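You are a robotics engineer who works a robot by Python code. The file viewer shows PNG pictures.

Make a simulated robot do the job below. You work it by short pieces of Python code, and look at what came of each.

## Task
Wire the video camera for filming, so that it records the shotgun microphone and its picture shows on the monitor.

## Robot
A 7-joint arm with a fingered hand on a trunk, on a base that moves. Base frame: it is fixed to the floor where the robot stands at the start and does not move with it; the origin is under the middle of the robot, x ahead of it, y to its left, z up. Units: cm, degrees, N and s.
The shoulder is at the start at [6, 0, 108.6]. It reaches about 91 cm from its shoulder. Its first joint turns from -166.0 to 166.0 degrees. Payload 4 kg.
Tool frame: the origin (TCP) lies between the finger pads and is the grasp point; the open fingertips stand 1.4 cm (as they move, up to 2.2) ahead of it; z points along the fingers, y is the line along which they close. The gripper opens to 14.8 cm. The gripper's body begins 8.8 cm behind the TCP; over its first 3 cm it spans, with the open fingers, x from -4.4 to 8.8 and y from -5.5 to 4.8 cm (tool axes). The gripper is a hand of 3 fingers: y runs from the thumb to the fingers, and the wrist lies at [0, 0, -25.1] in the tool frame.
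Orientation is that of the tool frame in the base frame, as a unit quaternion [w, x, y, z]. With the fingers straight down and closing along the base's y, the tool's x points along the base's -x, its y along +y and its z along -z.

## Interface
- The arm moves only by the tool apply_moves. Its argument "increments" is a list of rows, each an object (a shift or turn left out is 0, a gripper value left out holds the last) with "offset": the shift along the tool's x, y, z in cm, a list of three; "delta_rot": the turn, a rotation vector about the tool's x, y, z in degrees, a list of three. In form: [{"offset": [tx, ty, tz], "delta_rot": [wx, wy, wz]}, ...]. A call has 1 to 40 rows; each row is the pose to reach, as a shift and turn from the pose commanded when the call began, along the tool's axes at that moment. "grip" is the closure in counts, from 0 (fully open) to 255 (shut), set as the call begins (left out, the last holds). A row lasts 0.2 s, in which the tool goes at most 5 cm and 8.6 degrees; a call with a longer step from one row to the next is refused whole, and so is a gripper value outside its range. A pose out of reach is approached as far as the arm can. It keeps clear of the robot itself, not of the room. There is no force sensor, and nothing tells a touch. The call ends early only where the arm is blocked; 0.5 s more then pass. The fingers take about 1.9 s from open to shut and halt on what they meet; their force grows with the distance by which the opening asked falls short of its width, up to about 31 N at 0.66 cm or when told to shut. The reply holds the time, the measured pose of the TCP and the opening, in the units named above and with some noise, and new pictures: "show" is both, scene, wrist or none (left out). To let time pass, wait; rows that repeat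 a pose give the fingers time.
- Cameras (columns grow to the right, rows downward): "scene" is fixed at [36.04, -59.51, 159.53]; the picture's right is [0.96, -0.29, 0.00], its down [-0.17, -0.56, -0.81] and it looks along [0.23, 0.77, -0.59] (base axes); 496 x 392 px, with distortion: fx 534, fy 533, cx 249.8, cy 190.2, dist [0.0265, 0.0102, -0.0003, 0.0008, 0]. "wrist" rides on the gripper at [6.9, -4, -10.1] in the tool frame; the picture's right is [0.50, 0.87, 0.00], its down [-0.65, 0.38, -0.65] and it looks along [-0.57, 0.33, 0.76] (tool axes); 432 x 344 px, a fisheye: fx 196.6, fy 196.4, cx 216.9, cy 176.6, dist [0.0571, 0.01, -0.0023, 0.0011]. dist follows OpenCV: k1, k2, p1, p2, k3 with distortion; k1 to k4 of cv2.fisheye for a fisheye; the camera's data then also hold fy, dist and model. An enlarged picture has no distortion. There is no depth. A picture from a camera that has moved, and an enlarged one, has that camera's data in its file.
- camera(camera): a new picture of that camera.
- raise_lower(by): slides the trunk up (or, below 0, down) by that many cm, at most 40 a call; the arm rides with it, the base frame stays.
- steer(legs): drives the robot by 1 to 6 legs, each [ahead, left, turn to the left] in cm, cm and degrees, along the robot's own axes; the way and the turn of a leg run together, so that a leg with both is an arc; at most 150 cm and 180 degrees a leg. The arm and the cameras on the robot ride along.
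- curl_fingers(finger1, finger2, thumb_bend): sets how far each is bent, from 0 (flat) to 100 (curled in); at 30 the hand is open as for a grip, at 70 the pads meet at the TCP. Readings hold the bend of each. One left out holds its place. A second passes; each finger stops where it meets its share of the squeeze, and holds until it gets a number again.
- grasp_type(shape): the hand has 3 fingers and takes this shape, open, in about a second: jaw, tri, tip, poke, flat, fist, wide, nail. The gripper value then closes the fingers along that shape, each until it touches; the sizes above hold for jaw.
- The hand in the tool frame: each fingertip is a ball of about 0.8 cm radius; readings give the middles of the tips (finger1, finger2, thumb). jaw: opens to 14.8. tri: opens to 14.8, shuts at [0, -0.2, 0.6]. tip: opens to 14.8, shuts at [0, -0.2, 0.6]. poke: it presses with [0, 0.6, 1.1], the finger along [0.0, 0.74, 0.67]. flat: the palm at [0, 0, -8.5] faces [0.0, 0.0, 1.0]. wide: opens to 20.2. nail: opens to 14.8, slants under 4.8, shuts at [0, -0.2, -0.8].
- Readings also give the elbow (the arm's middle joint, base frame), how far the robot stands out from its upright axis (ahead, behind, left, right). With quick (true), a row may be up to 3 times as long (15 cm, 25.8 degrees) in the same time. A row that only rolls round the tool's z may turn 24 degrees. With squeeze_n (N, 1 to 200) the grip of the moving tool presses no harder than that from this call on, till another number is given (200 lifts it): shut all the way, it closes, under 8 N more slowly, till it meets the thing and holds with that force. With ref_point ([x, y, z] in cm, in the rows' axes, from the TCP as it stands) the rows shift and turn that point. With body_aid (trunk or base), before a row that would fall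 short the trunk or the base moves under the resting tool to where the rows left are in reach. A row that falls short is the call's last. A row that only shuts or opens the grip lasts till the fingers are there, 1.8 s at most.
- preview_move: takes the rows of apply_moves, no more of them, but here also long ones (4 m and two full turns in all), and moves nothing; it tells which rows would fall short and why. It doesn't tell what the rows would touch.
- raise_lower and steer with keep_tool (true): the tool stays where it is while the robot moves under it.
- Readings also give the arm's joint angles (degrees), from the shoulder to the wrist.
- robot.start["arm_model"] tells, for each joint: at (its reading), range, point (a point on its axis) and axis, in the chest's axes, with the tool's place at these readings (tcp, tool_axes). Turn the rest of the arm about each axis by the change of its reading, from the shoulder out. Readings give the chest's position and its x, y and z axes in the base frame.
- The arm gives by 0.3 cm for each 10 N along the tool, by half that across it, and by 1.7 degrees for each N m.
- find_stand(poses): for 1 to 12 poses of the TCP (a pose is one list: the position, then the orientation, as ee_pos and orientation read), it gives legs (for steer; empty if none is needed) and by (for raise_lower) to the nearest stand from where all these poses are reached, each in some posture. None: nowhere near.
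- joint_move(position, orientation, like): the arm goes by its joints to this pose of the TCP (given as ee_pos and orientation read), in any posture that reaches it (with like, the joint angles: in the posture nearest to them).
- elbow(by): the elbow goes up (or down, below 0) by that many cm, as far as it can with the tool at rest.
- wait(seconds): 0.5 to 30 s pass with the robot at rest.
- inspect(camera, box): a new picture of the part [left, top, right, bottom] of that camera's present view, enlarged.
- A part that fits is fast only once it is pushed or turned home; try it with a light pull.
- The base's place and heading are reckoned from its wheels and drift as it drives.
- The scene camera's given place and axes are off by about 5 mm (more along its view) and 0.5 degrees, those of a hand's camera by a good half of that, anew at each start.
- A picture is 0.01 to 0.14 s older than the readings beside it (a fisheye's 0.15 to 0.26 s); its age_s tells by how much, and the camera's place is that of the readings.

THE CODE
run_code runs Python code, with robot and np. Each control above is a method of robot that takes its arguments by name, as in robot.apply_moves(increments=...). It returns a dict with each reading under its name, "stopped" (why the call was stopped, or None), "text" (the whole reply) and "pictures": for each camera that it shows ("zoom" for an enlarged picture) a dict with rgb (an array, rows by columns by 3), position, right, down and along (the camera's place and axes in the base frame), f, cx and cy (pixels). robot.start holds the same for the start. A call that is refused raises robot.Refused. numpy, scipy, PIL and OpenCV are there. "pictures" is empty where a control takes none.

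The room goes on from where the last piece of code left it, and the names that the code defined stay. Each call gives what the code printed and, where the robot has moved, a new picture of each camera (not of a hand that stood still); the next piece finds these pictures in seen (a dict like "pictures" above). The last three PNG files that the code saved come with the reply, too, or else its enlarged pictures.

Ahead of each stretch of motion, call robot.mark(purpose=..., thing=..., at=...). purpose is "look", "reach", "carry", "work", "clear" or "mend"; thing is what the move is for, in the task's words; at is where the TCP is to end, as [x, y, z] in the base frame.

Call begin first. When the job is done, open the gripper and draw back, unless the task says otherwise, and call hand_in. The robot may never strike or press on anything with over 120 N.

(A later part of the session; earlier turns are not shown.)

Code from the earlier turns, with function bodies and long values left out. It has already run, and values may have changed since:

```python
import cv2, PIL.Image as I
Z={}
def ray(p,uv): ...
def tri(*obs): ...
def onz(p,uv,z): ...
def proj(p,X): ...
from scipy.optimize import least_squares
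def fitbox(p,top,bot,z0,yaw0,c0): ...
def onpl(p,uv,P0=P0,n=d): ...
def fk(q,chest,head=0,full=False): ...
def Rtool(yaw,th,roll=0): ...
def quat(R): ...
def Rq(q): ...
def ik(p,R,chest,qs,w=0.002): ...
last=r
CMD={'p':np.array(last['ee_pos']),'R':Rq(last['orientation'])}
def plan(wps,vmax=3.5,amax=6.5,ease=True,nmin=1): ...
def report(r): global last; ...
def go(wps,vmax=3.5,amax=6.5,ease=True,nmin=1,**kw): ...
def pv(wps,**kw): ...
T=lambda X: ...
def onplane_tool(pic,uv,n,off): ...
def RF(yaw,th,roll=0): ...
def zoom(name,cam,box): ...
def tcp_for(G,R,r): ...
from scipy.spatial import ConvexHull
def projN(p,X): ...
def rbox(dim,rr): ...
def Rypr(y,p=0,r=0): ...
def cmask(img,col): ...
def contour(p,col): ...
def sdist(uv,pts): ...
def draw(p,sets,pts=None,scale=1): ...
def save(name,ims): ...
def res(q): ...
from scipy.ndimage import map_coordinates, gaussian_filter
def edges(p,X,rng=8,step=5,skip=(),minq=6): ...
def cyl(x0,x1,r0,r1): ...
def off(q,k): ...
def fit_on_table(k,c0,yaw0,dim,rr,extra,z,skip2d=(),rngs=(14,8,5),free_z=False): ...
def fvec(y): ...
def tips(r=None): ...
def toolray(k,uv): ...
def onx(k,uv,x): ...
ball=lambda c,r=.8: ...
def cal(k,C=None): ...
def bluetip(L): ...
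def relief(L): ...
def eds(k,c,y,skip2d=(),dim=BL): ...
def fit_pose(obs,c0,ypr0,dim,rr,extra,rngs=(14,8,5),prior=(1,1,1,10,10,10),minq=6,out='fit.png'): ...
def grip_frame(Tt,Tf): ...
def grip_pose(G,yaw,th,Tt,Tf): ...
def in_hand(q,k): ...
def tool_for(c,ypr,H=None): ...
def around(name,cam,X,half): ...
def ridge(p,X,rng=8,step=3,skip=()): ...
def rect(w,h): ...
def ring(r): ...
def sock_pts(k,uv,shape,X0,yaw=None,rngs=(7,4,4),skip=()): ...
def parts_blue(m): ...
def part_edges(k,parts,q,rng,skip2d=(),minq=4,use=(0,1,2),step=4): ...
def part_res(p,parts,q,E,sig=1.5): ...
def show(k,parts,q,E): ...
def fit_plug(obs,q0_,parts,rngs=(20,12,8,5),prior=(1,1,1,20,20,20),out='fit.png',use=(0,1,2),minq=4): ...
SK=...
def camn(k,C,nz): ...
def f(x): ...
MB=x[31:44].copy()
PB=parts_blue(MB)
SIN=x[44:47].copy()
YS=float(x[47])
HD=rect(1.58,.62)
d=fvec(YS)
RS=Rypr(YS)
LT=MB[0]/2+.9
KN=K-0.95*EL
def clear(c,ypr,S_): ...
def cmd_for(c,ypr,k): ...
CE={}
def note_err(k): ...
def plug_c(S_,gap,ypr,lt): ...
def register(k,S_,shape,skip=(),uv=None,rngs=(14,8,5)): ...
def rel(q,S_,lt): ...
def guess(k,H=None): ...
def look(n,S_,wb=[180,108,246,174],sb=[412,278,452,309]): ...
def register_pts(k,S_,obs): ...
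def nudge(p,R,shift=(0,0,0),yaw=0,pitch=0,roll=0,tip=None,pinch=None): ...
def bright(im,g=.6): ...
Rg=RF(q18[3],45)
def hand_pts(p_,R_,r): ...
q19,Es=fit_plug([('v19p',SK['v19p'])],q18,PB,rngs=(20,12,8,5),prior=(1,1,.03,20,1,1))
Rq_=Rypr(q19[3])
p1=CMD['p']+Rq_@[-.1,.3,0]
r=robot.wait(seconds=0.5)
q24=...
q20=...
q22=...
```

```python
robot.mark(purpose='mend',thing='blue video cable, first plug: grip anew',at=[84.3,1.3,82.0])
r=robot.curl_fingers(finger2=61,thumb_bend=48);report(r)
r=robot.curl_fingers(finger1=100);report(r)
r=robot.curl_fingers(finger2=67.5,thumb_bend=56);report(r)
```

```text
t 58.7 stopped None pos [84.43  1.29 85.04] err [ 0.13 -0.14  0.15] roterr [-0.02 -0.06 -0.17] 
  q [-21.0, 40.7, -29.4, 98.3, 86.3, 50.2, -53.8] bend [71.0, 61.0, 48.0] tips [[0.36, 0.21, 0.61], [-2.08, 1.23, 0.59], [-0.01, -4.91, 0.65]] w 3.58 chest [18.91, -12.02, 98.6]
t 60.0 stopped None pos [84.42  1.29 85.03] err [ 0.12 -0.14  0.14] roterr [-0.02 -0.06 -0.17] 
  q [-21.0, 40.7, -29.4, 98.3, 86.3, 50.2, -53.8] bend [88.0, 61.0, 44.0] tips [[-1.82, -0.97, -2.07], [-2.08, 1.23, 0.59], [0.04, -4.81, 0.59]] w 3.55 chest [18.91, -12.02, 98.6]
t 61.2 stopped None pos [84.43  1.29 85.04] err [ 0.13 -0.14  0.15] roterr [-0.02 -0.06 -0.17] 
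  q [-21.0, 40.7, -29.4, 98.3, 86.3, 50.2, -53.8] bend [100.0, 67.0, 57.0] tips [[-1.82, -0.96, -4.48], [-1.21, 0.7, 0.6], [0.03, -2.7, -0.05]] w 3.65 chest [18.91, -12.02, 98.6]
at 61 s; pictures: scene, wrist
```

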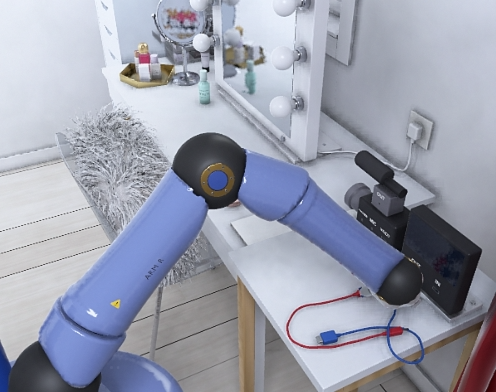

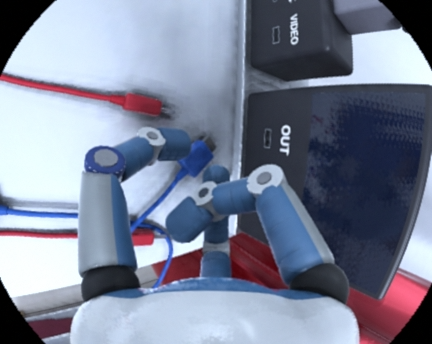

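```python
r=robot.curl_fingers(finger2=69,thumb_bend=50);report(r)
TF=np.array(last['fingertips'][1]);TT=np.array(last['fingertips'][2]);print(np.linalg.norm(TT-TF))
zoom('v25p','wrist',[150,115,250,215])
save('k.png',[Z['v25p']['rgb']])
```

```text
t 62.1 stopped None pos [84.43  1.29 85.04] err [ 0.13 -0.14  0.15] roterr [-0.02 -0.06 -0.17] 
  q [-21.0, 40.7, -29.4, 98.3, 86.3, 50.2, -53.8] bend [100.0, 69.0, 41.0] tips [[-1.82, -0.96, -4.48], [-0.8, 0.55, 0.63], [-0.02, -3.66, 0.08]] w 4.11 chest [18.91, -12.02, 98.6]
4.316827538829875
at 62 s; pictures: scene, wrist, k.png
```

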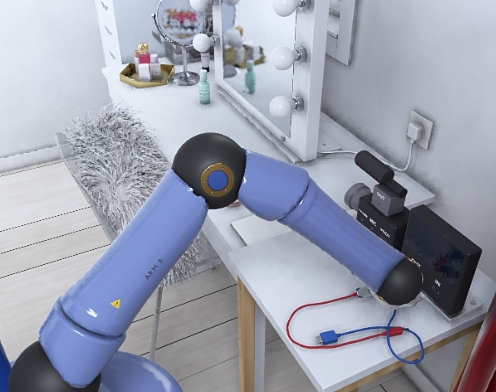

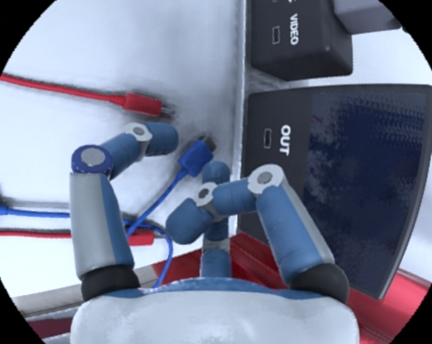

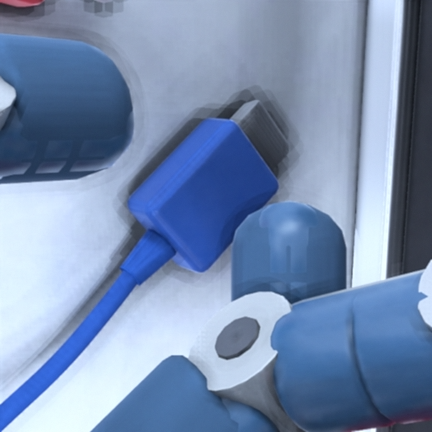

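```python
FEAT={'col':'blue'}
def featimg(p,mode):
    im=gaussian_filter(p['rgb'].astype(float),(1.2,1.2,0))
    if mode=='rgb': return im
    R_,G_,B_=im[...,0],im[...,1],im[...,2]
    if mode=='blue': return (B_-0.5*(R_+G_))[...,None]*1.6
    return (R_-0.5*(B_+G_))[...,None]*1.6
def edges(p,X,rng=8,step=5,skip=(),minq=6,mode='rgb'):
    uv=projN(p,X);hl=ConvexHull(uv);h=uv[hl.vertices];h=np.vstack([h,h[:1]])
    L=np.r_[0,np.cumsum(np.linalg.norm(np.diff(h,axis=0),axis=1))];s=np.arange(0,L[-1],step)
    P=np.column_stack([np.interp(s,L,h[:,0]),np.interp(s,L,h[:,1])]);eq=hl.equations
    N=eq[(P@eq[:,:2].T+eq[:,2]).argmax(1),:2];keep=np.ones(len(P),bool)
    for S_ in skip: keep&=sdist(projN(p,S_) if S_.shape[1]==3 else S_,P)>4
    H,W=p['rgb'].shape[:2];keep&=(P[:,0]>rng)&(P[:,1]>rng)&(P[:,0]<W-rng)&(P[:,1]<H-rng)
    P,N=P[keep],N[keep];im=featimg(p,mode);t=np.arange(-rng,rng+.01,.25);out=[]
    for a,n in zip(P,N):
        q=a+t[:,None]*n;v=np.stack([map_coordinates(im[...,c],[q[:,1],q[:,0]],order=1) for c in range(im.shape[2])],1)
        gr=np.gradient(v,t,axis=0);g=np.linalg.norm(gr,axis=1) if mode=='rgb' else -gr[:,0];i=g.argmax()
        if g[i]>minq and 0<i<len(t)-1: out.append(q[i])
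    return np.array(out).reshape(-1,2)
def part_edges(k,parts,q,rng,skip2d=(),minq=4,use=(0,1,2),step=4):
    p=cal(k);Rm=Rypr(*q[3:6]);W=[s@Rm.T+q[:3] for s in parts];out=[]
    for i in range(len(W)):
        if i not in use: out.append(np.zeros((0,2)));continue
        sk=[W[j] for j in range(len(W)) if j!=i]+[np.array(s,float) for s in skip2d]
        if i==2: sk.append(cyl(parts[2][:,0].min()+.05,parts[2][:,0].min()-1.5,.24,.3)@Rm.T+q[:3])
        out.append(edges(p,W[i],min(rng,6) if i==1 else rng,step=step,skip=sk,minq=minq,mode='rgb' if i==1 else FEAT['col']))
    return out
SK['v25p']=[[(228,240),(275,195),(330,205),(350,300),(228,300)]]
q25,Es=fit_plug([('v25p',SK['v25p'])],[84.8,1.4,80.6,53,0,0],PB,rngs=(30,20,12,8,5),prior=(1,1,.02,20,.3,.3),use=(0,2));print(q25)
TC=(np.array([0,-3.05,0.03]),np.array([-0.85,0.6,0.63]))
G=q25[:3]-0.6*fvec(q25[3]);G[2]=80.9+.22
pg,Rg=grip_pose(G-0.25*fvec(q25[3]+90),q25[3],35,*TC)
for T_ in (TT,TF,[0,-5.5,-0.9],[0,-6.3,-4.2],[6.9,-4,-10.1],KN): print(Rypr(q25[3]).T@(pg+Rg@np.array(T_)-q25[:3]),pg+Rg@np.array(T_))
```

```text
[85.43  1.42 80.59 51.21 -0.02  0.04]
[-0.65  2.22  0.32] [83.29  2.31 80.91]
[-0.56 -2.09  0.54] [86.7  -0.33 81.13]
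[-1.37  4.15  0.65] [81.34  2.96 81.24]
[-3.31  5.44  3.12] [79.11  2.25 83.71]
[-0.78  5.71 12.13] [80.49  4.39 92.72]
[-0.27 -1.53  6.42] [86.45  0.25 87.02]
at 62 s; pictures: fit.png
```

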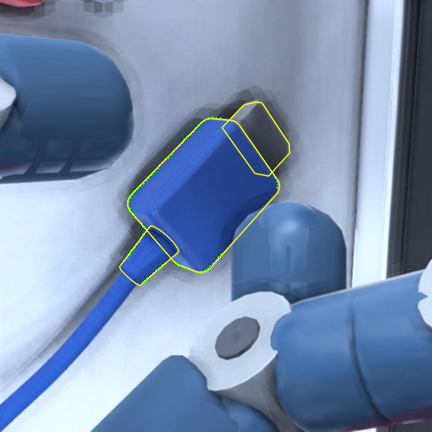

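```python
print('C',onz(cal({**seen['wrist'],'cam':'wrist'}),(143,101),80.9))
TC=(TT.copy(),TF.copy())
G=q25[:3]-0.6*fvec(q25[3]);G[2]=80.95
pg,Rg=grip_pose(G+0.08*fvec(q25[3]+90),q25[3]+1.5,35,*TC)
ERR=np.array([.11,-.13,.1])
r=go([(pg-ERR+[0,0,1.5],Rg),(pg-ERR,Rg)],vmax=.9,amax=4)
Rq_=Rypr(q25[3]);print((tips()-q25[:3])@Rq_)
zoom('v26p','wrist',[150,110,255,215])
```

```text
C [79.84  5.1  80.9 ]
t 64.6 stopped None pos [86.09  0.33 81.85] err [-0.06 -0.16  0.17] roterr [-0.02 -0.26 -0.39] 
  q [-26.9, 44.7, -33.3, 94.3, 79.6, 41.0, -25.1] bend [100.0, 69.0, 42.0] tips [[-1.82, -0.96, -4.48], [-0.8, 0.55, 0.63], [-0.05, -3.58, -0.06]] w 3.94 chest [18.92, -12.02, 98.6]
[[-4.58 -0.09  3.69]
 [-0.67 -1.97  0.43]
 [-0.85  2.28  0.52]]
at 65 s; pictures: scene, wrist, 167_zoom.png
```

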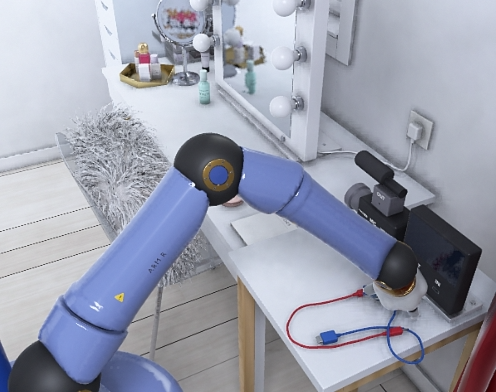

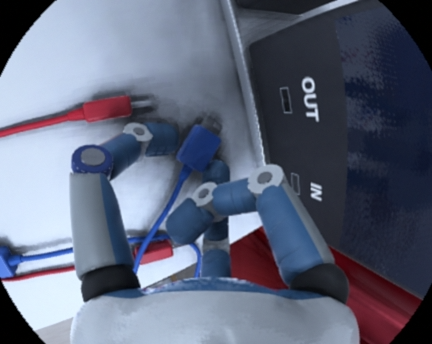

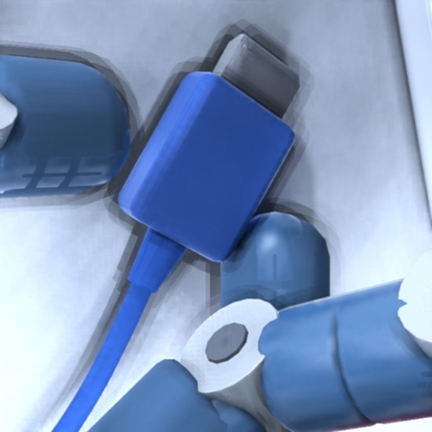

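```python
SK['v26p']=[[(0,50),(110,60),(138,130),(120,195),(0,200)]]
q26,Es=fit_plug([('v26p',SK['v26p'])],q25,PB,rngs=(20,12,8,5),prior=(1,1,.02,20,.3,.3),use=(0,2),out='fit0.png');print(q26,(tips()-q26[:3])@Rypr(*q26[3:]))
r=robot.curl_fingers(thumb_bend=62);report(r)
zoom('v27p','wrist',[150,110,255,215])
SK['v27p']=[[(0,50),(130,60),(165,130),(150,195),(0,210)]]
q27,Es=fit_plug([('v27p',SK['v27p'])],q26,PB,rngs=(25,20,12,8,5),prior=(1,1,.1,20,10,10),use=(0,2));print(q27,(tips()-q27[:3])@Rypr(*q27[3:]))
```

```text
[85.36  1.38 80.6  51.54  0.08  0.05] [[-4.5  -0.09  3.69]
 [-0.61 -1.99  0.42]
 [-0.76  2.26  0.52]]
t 65.9 stopped None pos [86.1  0.3 81.9] err [-0.05 -0.19  0.22] roterr [-0.14 -0.22 -0.14] 
  q [-27.0, 44.6, -33.4, 94.4, 79.6, 41.0, -25.2] bend [100.0, 65.0, 63.0] tips [[-1.82, -0.96, -4.48], [-0.9, 1.39, 0.81], [0.04, -1.6, 0.07]] w 3.39 chest [18.91, -12.02, 98.6]
[ 84.94   1.82  81.74  41.4  -16.95   1.69] [[-4.97 -1.5   1.25]
 [ 0.22 -3.55 -0.55]
 [-0.4  -0.4  -0.33]]
at 66 s; pictures: scene, wrist, fit0.png, fit.png
```

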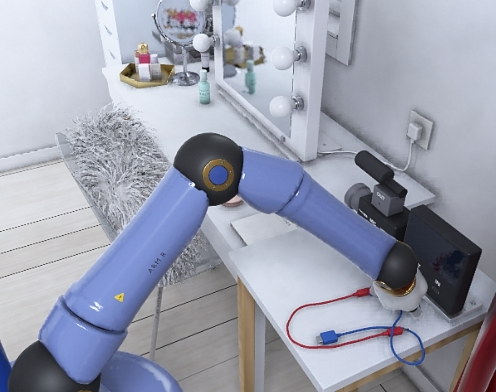

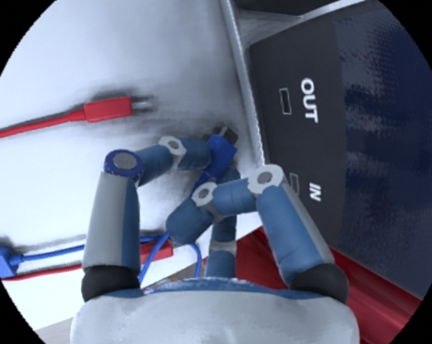

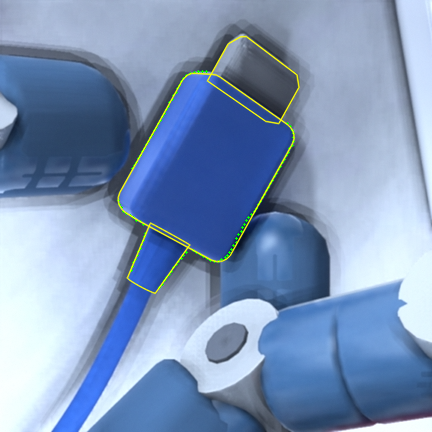

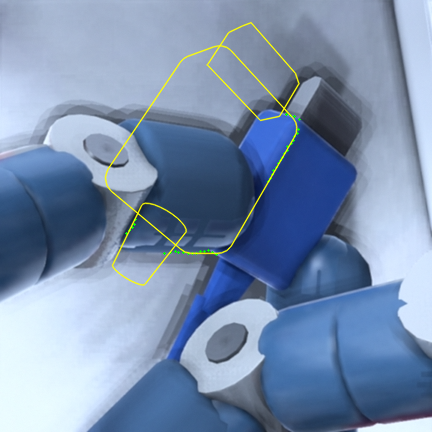

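```python
SK['v27p']=[[(40,110),(200,120),(250,160),(255,230),(220,260),(60,270)],[(175,340),(215,295),(285,300),(285,400),(175,400)]]
q27,Es=fit_plug([('v27p',SK['v27p'])],np.r_[q26[:3]-1.25*fvec(q26[3]+90),49,0,5],PB,rngs=(25,20,12,8,5),prior=(1,1,.1,20,10,10),use=(0,2),out='fit0.png');print(q27,(tips()-q27[:3])@Rypr(*q27[3:]))
HOLD=in_hand(q27,'v27p')
robot.mark(purpose='carry',thing='blue video cable, first plug, to the monitor IN socket',at=[87.5,-2.8,85.4])
r=go([(CMD['p']+[0,0,3],CMD['R'])],vmax=1.2)
zoom('v28p','wrist',[170,115,260,205])
```

```text
[86.59  0.52 80.79 51.35  2.78 15.56] [[-4.44  2.31  3.28]
 [-0.6  -1.25  0.65]
 [-0.53  1.94  0.25]]
t 67.4 stopped None pos [86.28  0.5  84.79] err [0.13 0.01 0.11] roterr [ 0.14 -0.19 -0.17] 
  q [-28.1, 42.0, -35.3, 93.3, 75.0, 42.8, -20.1] bend [100.0, 65.0, 63.0] tips [[-1.82, -0.96, -4.48], [-0.86, 1.24, 0.85], [0.04, -1.6, 0.07]] w 3.43 chest [18.92, -12.02, 98.6]
at 67 s; pictures: scene, wrist, fit0.png
```

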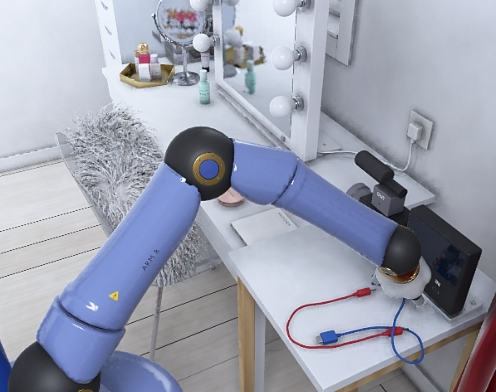

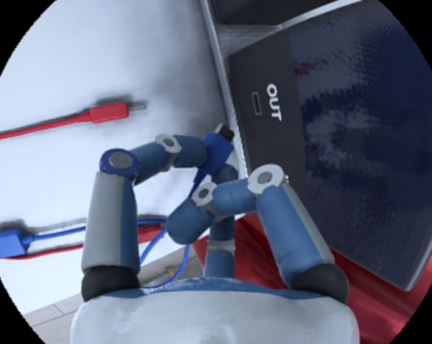

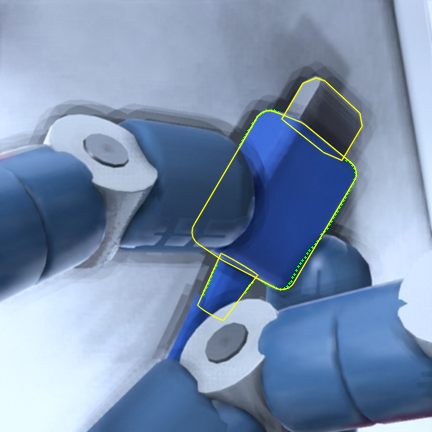

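```python
SK['v28p']=[[(0,90),(130,100),(180,140),(190,220),(160,265),(0,275)],[(105,370),(160,315),(240,325),(240,432),(105,432)]]
q28,Es=fit_plug([('v28p',SK['v28p'])],guess('v28p'),PB,rngs=(25,20,12,8,5),prior=(.15,.15,.15,20,10,10));print(q28,(tips()-q28[:3])@Rypr(*q28[3:]))
HOLD=in_hand(q28,'v28p');clear(SIN-d*1.4,(YS,0,0),SIN)
```

```text
[86.54  0.92 83.64 51.58  2.56 10.78] [[-4.47  1.75  3.52]
 [-0.57 -1.45  0.56]
 [-0.53  1.63  0.51]]
  knuckle [-1.61  0.62  6.23] gap 0.61
  finger base [-3.96  1.89 10.42] gap 2.76
  camera [-1.85  9.01 11.41] gap 0.45
  body [-7.48  3.03  9.54] gap 2.28
  f2 [-1.97 -1.45  0.56] gap 0.97
  thumb [-1.93  1.63  0.51] gap 0.93
at 67 s; pictures: fit.png
```

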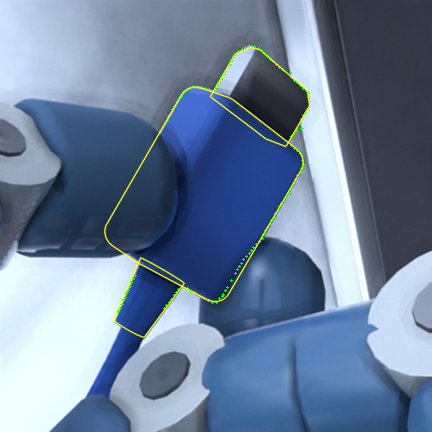

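```python
note_err('v28p');CE['v28p']=(np.array([.14,-.08,.08]),np.eye(3))
ypr=(YS,1,0)
r=go([cmd_for(plug_c(SIN,1.0,ypr,LT),ypr,'v28p')],vmax=2,amax=5)
WB=[185,105,265,185];SB=[405,275,450,311]
look(29,SIN,WB,SB)
```

```text
t 69.8 stopped None pos [87.54 -2.2  85.5 ] err [ 0.13 -0.19  0.19] roterr [0.03 0.06 0.07] 
  q [-57.4, 55.8, -64.1, 94.1, 60.2, 28.7, 42.4] bend [100.0, 65.0, 63.0] tips [[-1.82, -0.96, -4.48], [-0.86, 1.24, 0.85], [0.04, -1.6, 0.07]] w 3.43 chest [18.93, -12.0, 98.65]
at 70 s; pictures: scene, wrist, k.png
```

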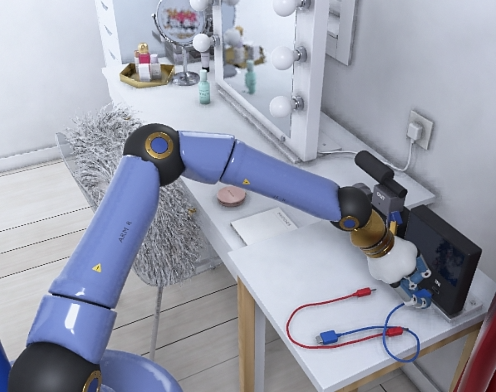

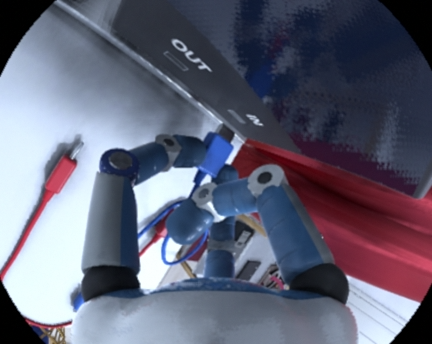

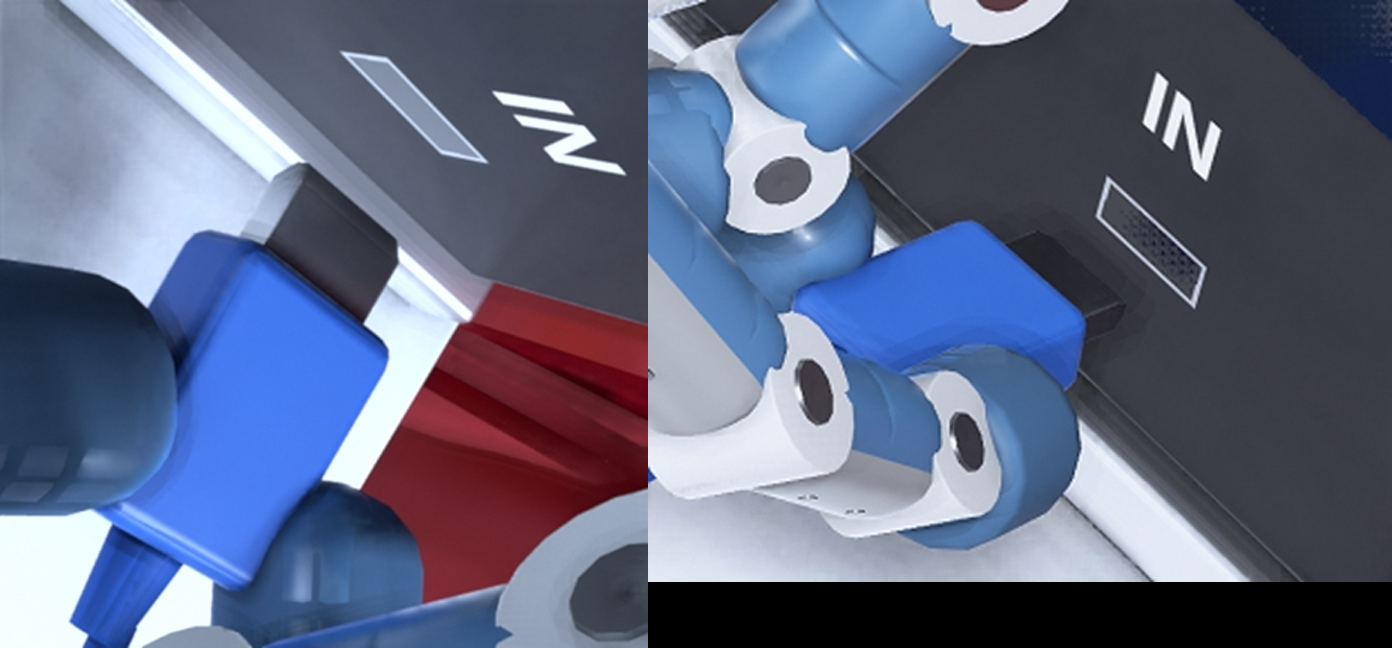

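```python
im1=register('v29p',SIN,HD,uv=(276,71));im2=register('s29p',SIN,HD,uv=(335,161));save('k.png',[im1,im2])
SK['v29p']=[[(0,165),(85,185),(122,240),(120,310),(70,350),(0,350)],[(80,410),(175,410),(175,432),(80,432)]];SK['s29p']=[[(0,200),(110,205),(170,245),(215,225),(280,250),(295,300),(220,370),(0,370)]]
g=guess('v29p');rel(g,SIN,LT)
q29,Es=fit_plug([('v29pr',SK['v29p']),('s29pr',SK['s29p'])],g,PB,rngs=(20,14,10,7,5),minq=3);t=rel(q29,SIN,LT)
print((tips()-q29[:3])@Rypr(*q29[3:]))
```

```text
v29p shift [-0.01  0.18 -0.14] 79
s29p shift [0. 0. 0.] 73
tip rel. socket (in, left, up) [-1.03 -0.11  0.11] yaw 0.1 pitch 0.9 roll 0.0
tip rel. socket (in, left, up) [-1.04  0.05 -0.1 ] yaw 0.2 pitch 1.5 roll 0.8
[[-4.42  1.65  3.77]
 [-0.56 -1.6   0.81]
 [-0.52  1.48  0.72]]
at 70 s; pictures: k.png, fit.png
```

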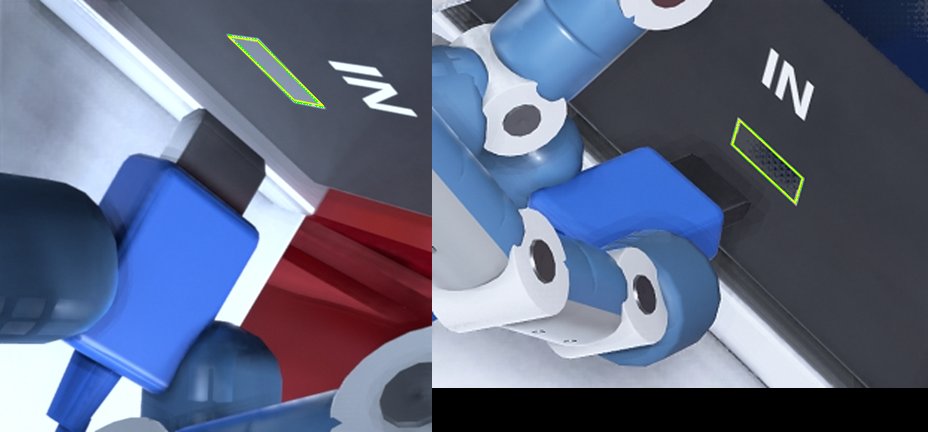

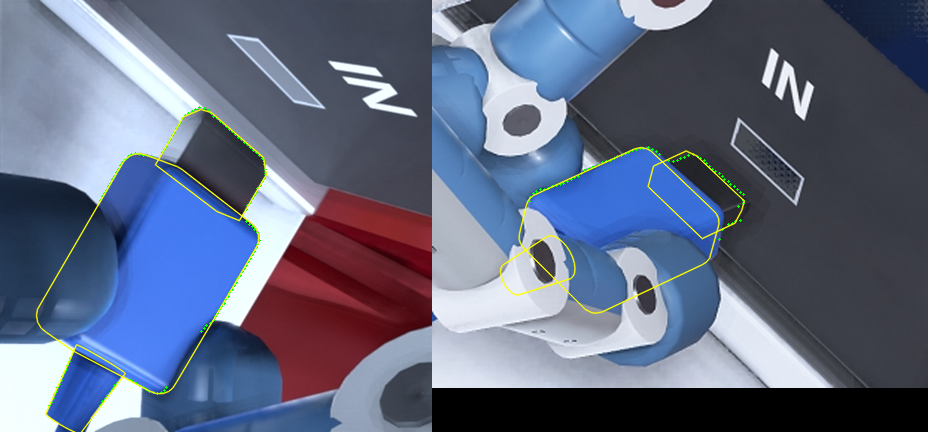

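```python
HOLD=in_hand(np.r_[q29[:3]-[0,.18,-.14],q29[3:]],'v29p')
robot.mark(purpose='work',thing='blue plug into the monitor IN socket',at=[float(v) for v in CMD['p']+d*2])
r=go([nudge(CMD['p'],CMD['R'],(.85,-.03,.08),pitch=-.7,roll=-.5,tip=SIN-d,pinch=SIN-d)],vmax=.3)
WB=[185,108,257,180];SB=[410,276,450,308]
look(30,SIN,WB,SB)
```

```text
t 71.3 stopped None pos [88.23 -2.11 85.51] err [-0.04 -0.23  0.09] roterr [ 0.   -0.39 -0.38] 
  q [-56.8, 57.7, -65.1, 91.3, 59.0, 30.6, 45.0] bend [100.0, 65.0, 63.0] tips [[-1.82, -0.96, -4.48], [-0.86, 1.24, 0.85], [0.04, -1.6, 0.07]] w 3.43 chest [18.92, -12.01, 98.65]
at 71 s; pictures: scene, wrist, k.png
```

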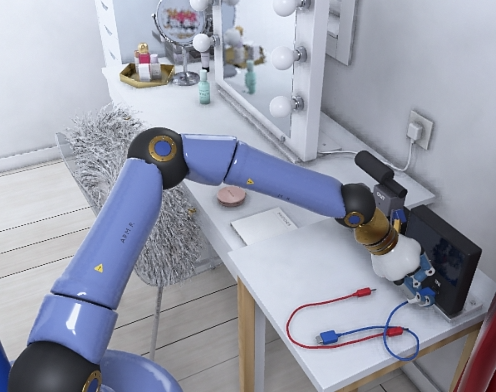

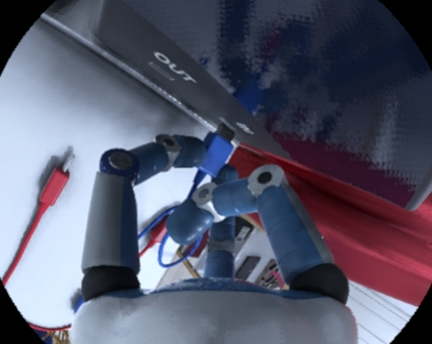

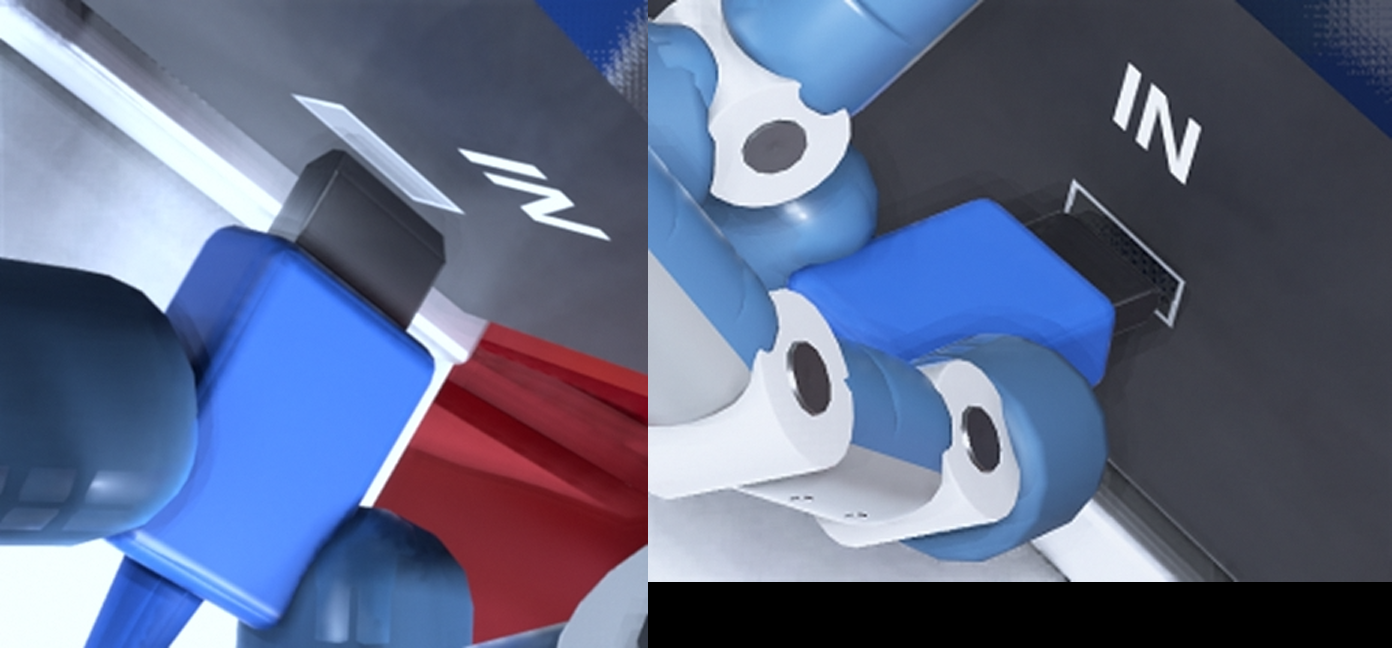

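```python
register_pts('v30p',SIN,[((.83,-.34),(291/1.5,95/1.5)),((.83,.34),(341/1.5,103/1.5)),((-.83,.34),(465/1.5,214/1.5))]);Z['s30pr']=Z['s30p']
SK['v30p']=[[(0,165),(95,185),(135,245),(135,320),(80,370),(0,370)]];SK['s30p']=[[(0,180),(110,190),(175,240),(225,220),(295,245),(310,300),(230,380),(0,380)]]
q30,Es=fit_plug([('v30pr',SK['v30p']),('s30pr',SK['s30p'])],q29+np.r_[RS@[.85,-.03,.08],0,-.7,-.5],PB,rngs=(14,10,7,5),minq=3,use=(0,2));t=rel(q30,SIN,LT)
zoom('s30z','scene',[424,284,446,302]);zoom('v30z','wrist',[208,114,244,150])
save('k.png',[cv2.resize(bright(show(k,PB,q30,[np.zeros((0,2))]) if 0 else Z[k]['rgb']),None,fx=1.5,fy=1.5,interpolation=cv2.INTER_CUBIC) for k in ['v30z','s30z']])
```

```text
v30p shift [ 0.   -0.04  0.03] 1.3
tip rel. socket (in, left, up) [-0.25 -0.18  0.24] yaw -2.3 pitch 2.8 roll -4.2
at 71 s; pictures: fit.png, k.png
```

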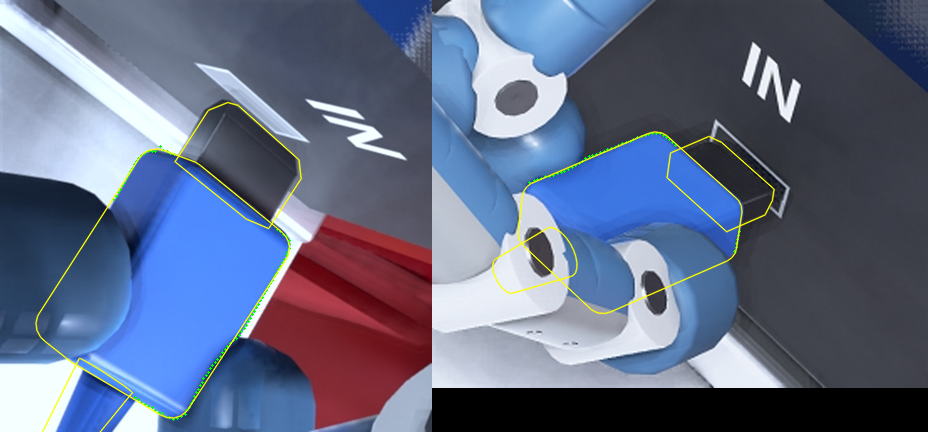

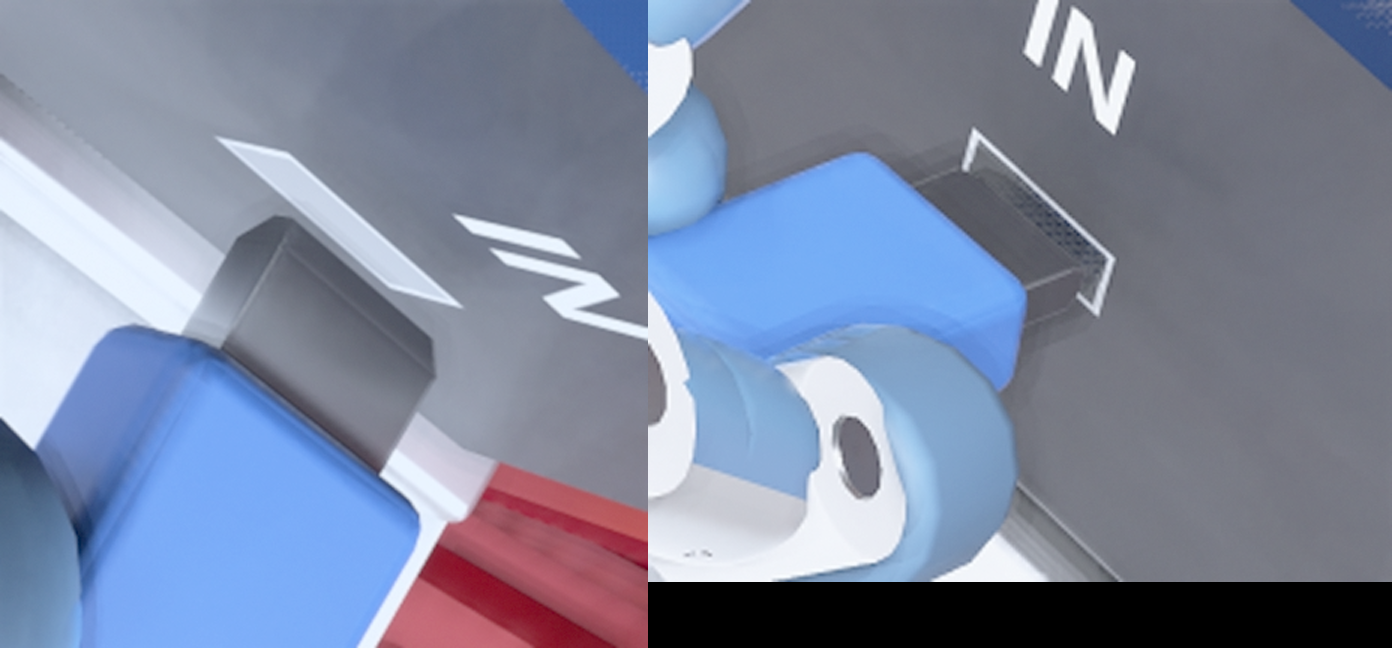

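```python
def fit_pts(obs,q0_,prior=(1,1,1,3,3,3)):
    q0_=np.array(q0_,float)
    def f(q):
        Rm=Rypr(*q[3:]);return np.concatenate([(projN(cal(k),np.array([X for X,_ in o])@Rm.T+q[:3])-np.array([u for _,u in o])).ravel()/1.5 for k,o in obs]+[(q-q0_)/np.array(prior)])
    s=least_squares(f,q0_,x_scale=[.1,.1,.1,1,1,1]);print('max px',np.abs(s.fun[:-6]).max()*1.5);return s.x
U=lambda x,y,s=1.5,o=0:((x-o+.5)/s-.5,(y+.5)/s-.5)
register_pts('v30z',SIN,[((.83,-.34),U(215,137)),((.83,.34),U(290,152)),((-.83,.34),U(463,308)),((-.83,-.34),U(393,289))])
register_pts('s30z',SIN,[((.83,.34),U(974,128,o=648)),((-.83,.34),U(1115,258,o=648)),((-.83,-.34),U(1099,317,o=648))])
xs=MB[0]/2+.7;w_,h_=.685,.25
q30b=fit_pts([('v30zr',[((xs,w_,h_),U(284,238)),((xs,w_,-h_),U(238,238)),((xs,-w_,h_),U(434,377))]),('s30zr',[((xs,w_,h_),U(957,168,o=648)),((xs,-w_,h_),U(1080,267,o=648)),((xs,-w_,-h_),U(1074,308,o=648))])],q29+np.r_[RS@[.8,-.03,.08],0,-.7,-.5]);t=rel(q30b,SIN,LT)
q30,Es=fit_plug([('v30pr',SK['v30p']),('s30pr',SK['s30p'])],q30b,PB,rngs=(6,5,4),minq=3);t2=rel(q30,SIN,LT)
```

```text
v30z shift [ 0.   -0.04  0.03] 1.5
s30z shift [-0.01  0.01  0.  ] 0.4
max px 3.6572883048697804
tip rel. socket (in, left, up) [-0.22 -0.17  0.14] yaw -1.6 pitch 0.9 roll -5.9
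tip rel. socket (in, left, up) [-0.25 -0.16  0.16] yaw -1.2 pitch -0.1 roll -3.4
at 71 s; pictures: fit.png
```

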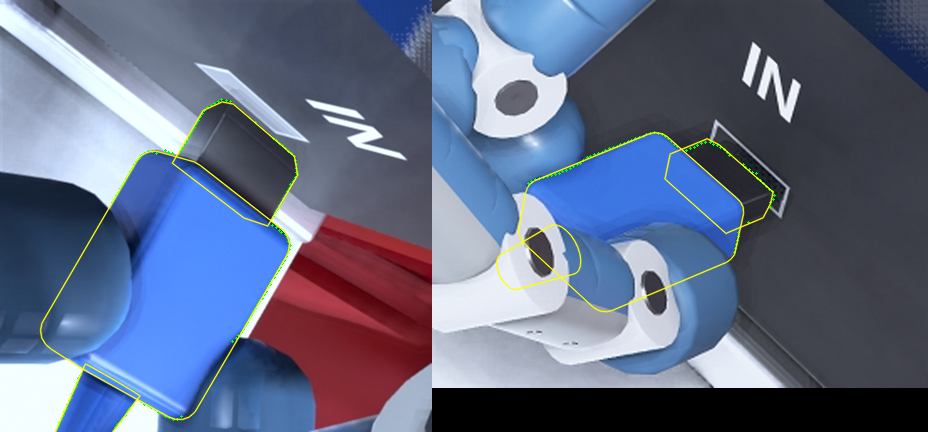

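```python
def go(wps,vmax=3.5,amax=6.5,ease=True,nmin=1,hold=0,**kw):
    rows,p,R=plan(wps,vmax,amax,ease,nmin);rows+=[rows[-1]]*hold
    assert len(rows)<=40,len(rows)
    r=robot.apply_moves(increments=rows,**kw);CMD['p']=p;CMD['R']=R;report(r)
    if r['stopped']: print(r['text'])
    return r
r=go([nudge(CMD['p'],CMD['R'],(.16,.16,-.15),yaw=1.2,roll=3,tip=SIN+RS@t2,pinch=SIN)],vmax=.15,amax=1.5,hold=2)
look(31,SIN,[208,114,244,150],[424,284,446,302])
save('k.png',[cv2.resize(bright(Z[k]['rgb']),None,fx=1.5,fy=1.5,interpolation=cv2.INTER_CUBIC) for k in ['v31p','s31p']])
```

```text
t 72.7 stopped None pos [88.45 -2.17 85.38] err [ 0.04 -0.37  0.09] roterr [-0.16 -0.14 -0.26] 
  q [-54.3, 55.4, -62.2, 91.2, 60.6, 30.8, 41.6] bend [100.0, 65.0, 63.0] tips [[-1.82, -0.96, -4.48], [-0.86, 1.24, 0.85], [0.04, -1.6, 0.07]] w 3.43 chest [18.92, -12.01, 98.65]
at 73 s; pictures: scene, wrist, k.png
```

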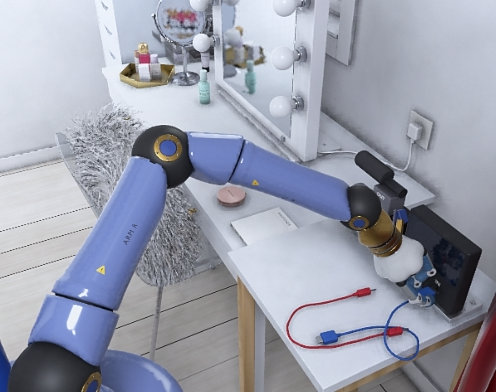

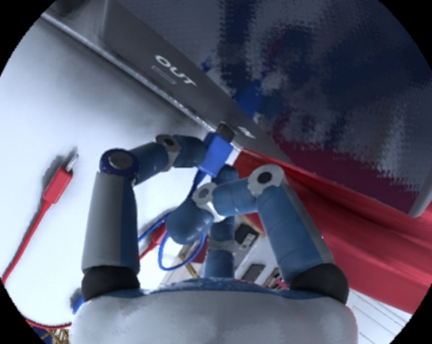

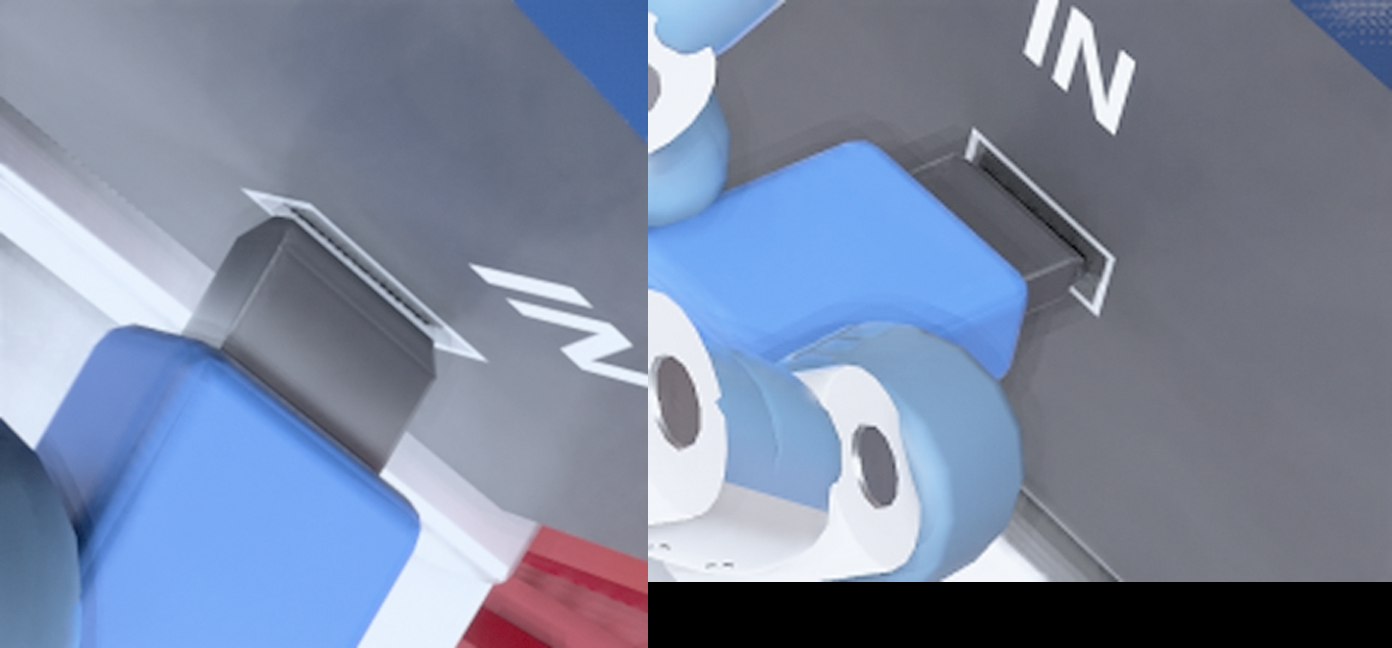

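```python
register_pts('v31p',SIN,[((.83,-.34),U(241,188)),((.83,.34),U(306,200)),((-.83,.34),U(488,361))])
register_pts('s31p',SIN,[((.83,.34),U(974,128,o=648)),((-.83,.34),U(1115,258,o=648)),((-.83,-.34),U(1099,317,o=648))])
q31=fit_pts([('v31pr',[((xs,w_,h_),U(284,238)),((xs,w_,-h_),U(238,238)),((xs,-w_,h_),U(434,377))]),('s31pr',[((xs,w_,h_),U(953,153,o=648)),((xs,-w_,h_),U(1073,258,o=648)),((xs,-w_,-h_),U(1066,298,o=648))])],np.r_[plug_c(SIN,.1,(YS,0,0),LT),YS,0,0]);t=rel(q31,SIN,LT)
q31,Es=fit_plug([('v31pr',[[(0,290),(55,330),(55,432),(0,432)]]),('s31pr',[[(70,240),(150,210),(240,240),(255,330),(200,388),(0,388),(0,190)]])],q31,PB,rngs=(6,5,4),minq=3,use=(0,1),prior=(1,1,1,2,2,3));t2=rel(q31,SIN,LT)
```

```text
v31p shift [0.08 0.02 0.02] 1.4
s31p shift [-0.01  0.01  0.  ] 0.4
max px 3.0050420825517676
tip rel. socket (in, left, up) [-0.04  0.05  0.  ] yaw -1.0 pitch -0.3 roll -3.1
tip rel. socket (in, left, up) [-0.06  0.05 -0.  ] yaw -0.2 pitch -1.3 roll 0.3
at 73 s; pictures: fit.png
```

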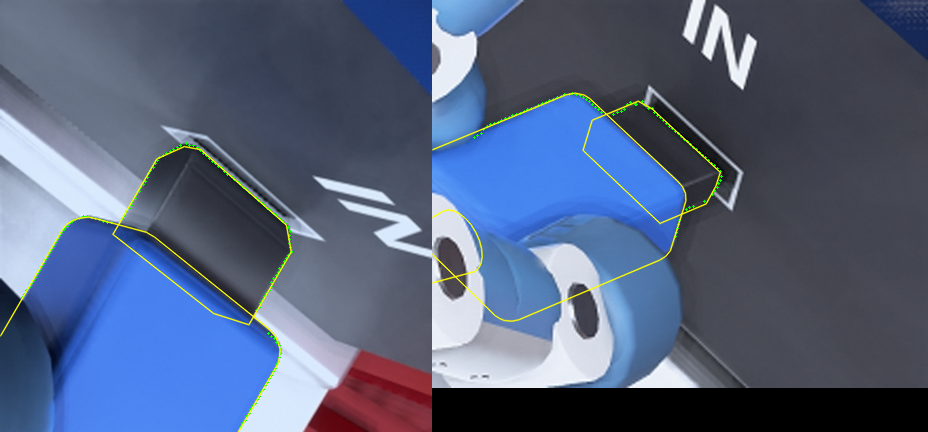

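```python
r=go([nudge(CMD['p'],CMD['R'],(.6,-.04,0),pitch=.7,tip=SIN,pinch=SIN)],vmax=.2,hold=2)
look(32,SIN,[200,114,248,162],[422,282,448,303])
save('k.png',[cv2.resize(bright(Z[k]['rgb']),None,fx=1.5,fy=1.5,interpolation=cv2.INTER_CUBIC) for k in ['v32p','s32p']])
```

```text
t 74.2 stopped None pos [88.9  -1.89 85.33] err [-0.1  -0.15  0.07] roterr [ 0.01  0.23 -0.24] 
  q [-53.7, 56.1, -62.2, 90.4, 62.0, 30.9, 40.9] bend [100.0, 65.0, 63.0] tips [[-1.82, -0.96, -4.48], [-0.95, 1.22, 0.8], [0.07, -1.67, 0.0]] w 3.43 chest [18.76, -12.04, 98.58]
at 74 s; pictures: scene, wrist, k.png
```

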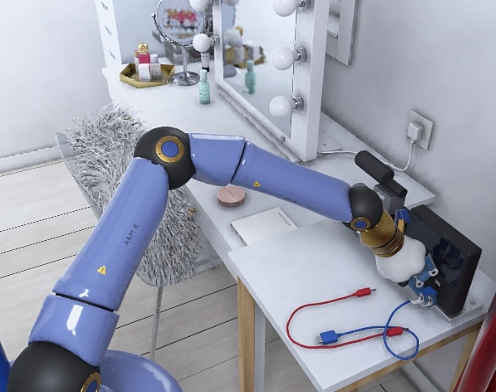

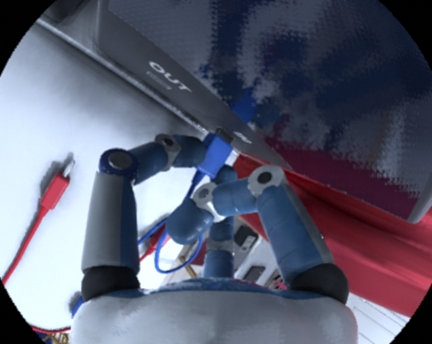

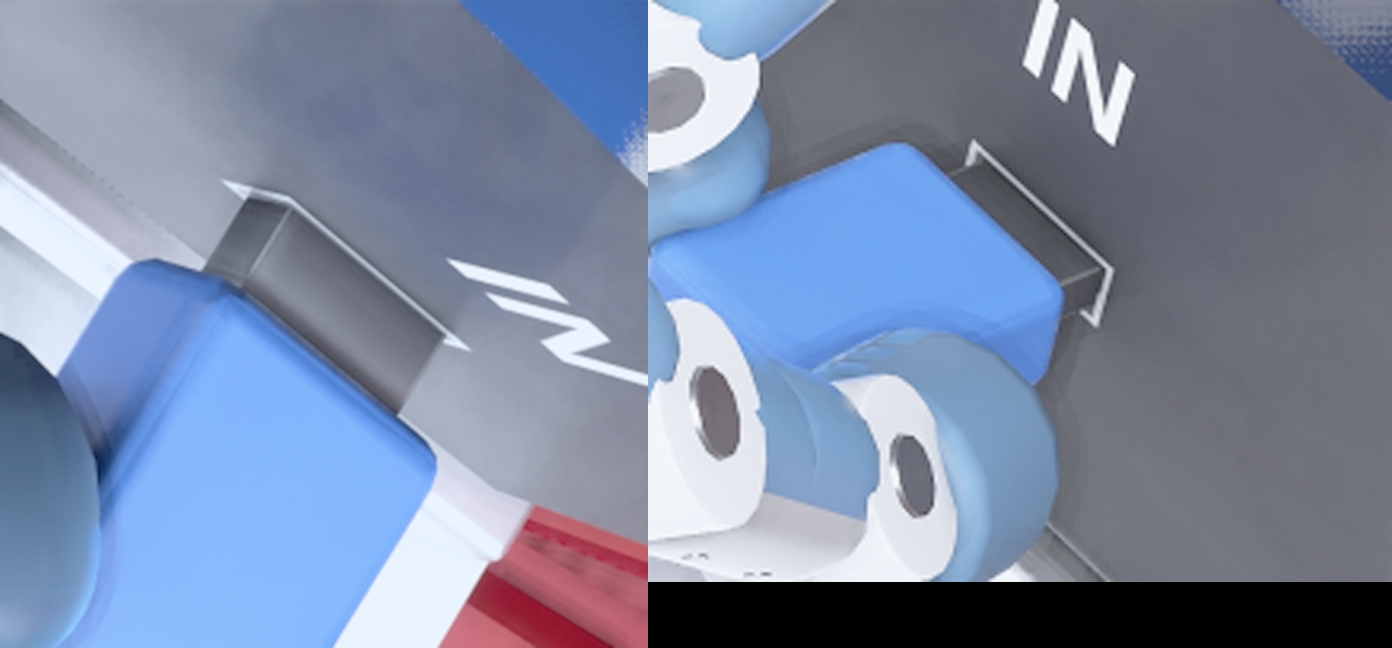

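```python
def depth_scene(k,q_,sk,S_=None,parts=None,lt=None,out='fit.png'):
    """plug taken as lying on the socket's axis: fit depth and tilt from the scene picture"""
    S_=SIN if S_ is None else S_;parts=parts or PB;lt=lt or LT;p=cal(k);x=np.array(q_,float)
    def pose(x):
        Rm=Rypr(YS+x[1],x[2],x[3]);return np.r_[S_+RS@[0,x[4],x[5]]-Rm[:,0]*(lt-x[0]),YS+x[1],x[2],x[3]]
    x=np.r_[x,0,0]
    for rng in (25,14,8,5):
        E=part_edges(k,parts,pose(x),rng,sk,3,(0,))
        x=least_squares(lambda x:np.concatenate(part_res(p,parts,pose(x),E)+[x[1:]/[1,1,1,.015,.015]]),x,loss='soft_l1',x_scale=[.1,1,1,1,.02,.02]).x
    if out: save(out,[show(k,parts,pose(x),E)])
    print('depth',round(x[0],3),'ypr',x[1:4],x[4:]);return pose(x)
depth_scene('s32p',[.3,0,0,0],[[(0,170),(110,240),(190,215),(260,240),(280,330),(200,388),(0,388)]],out=None)
r=go([nudge(CMD['p'],CMD['R'],(.5,0,0),tip=SIN,pinch=SIN)],vmax=.2,hold=2)
look(33,SIN,[195,114,248,167],[422,282,448,303])
save('k.png',[cv2.resize(bright(Z[k]['rgb']),None,fx=1.5,fy=1.5,interpolation=cv2.INTER_CUBIC) for k in ['v33p','s33p']])
```

```text
depth 0.313 ypr [-0.02  0.73 -0.49] [0.01 0.01]
t 75.7 stopped None pos [89.28 -1.76 85.46] err [-0.21 -0.1   0.2 ] roterr [-0.01  0.33 -0.26] 
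  q [-53.3, 56.6, -62.4, 89.3, 61.6, 31.6, 41.7] bend [100.0, 64.0, 63.0] tips [[-1.82, -0.96, -4.48], [-1.24, 1.1, 0.92], [0.07, -1.67, 0.0]] w 3.43 chest [18.72, -12.04, 98.58]
at 76 s; pictures: scene, wrist, k.png
```

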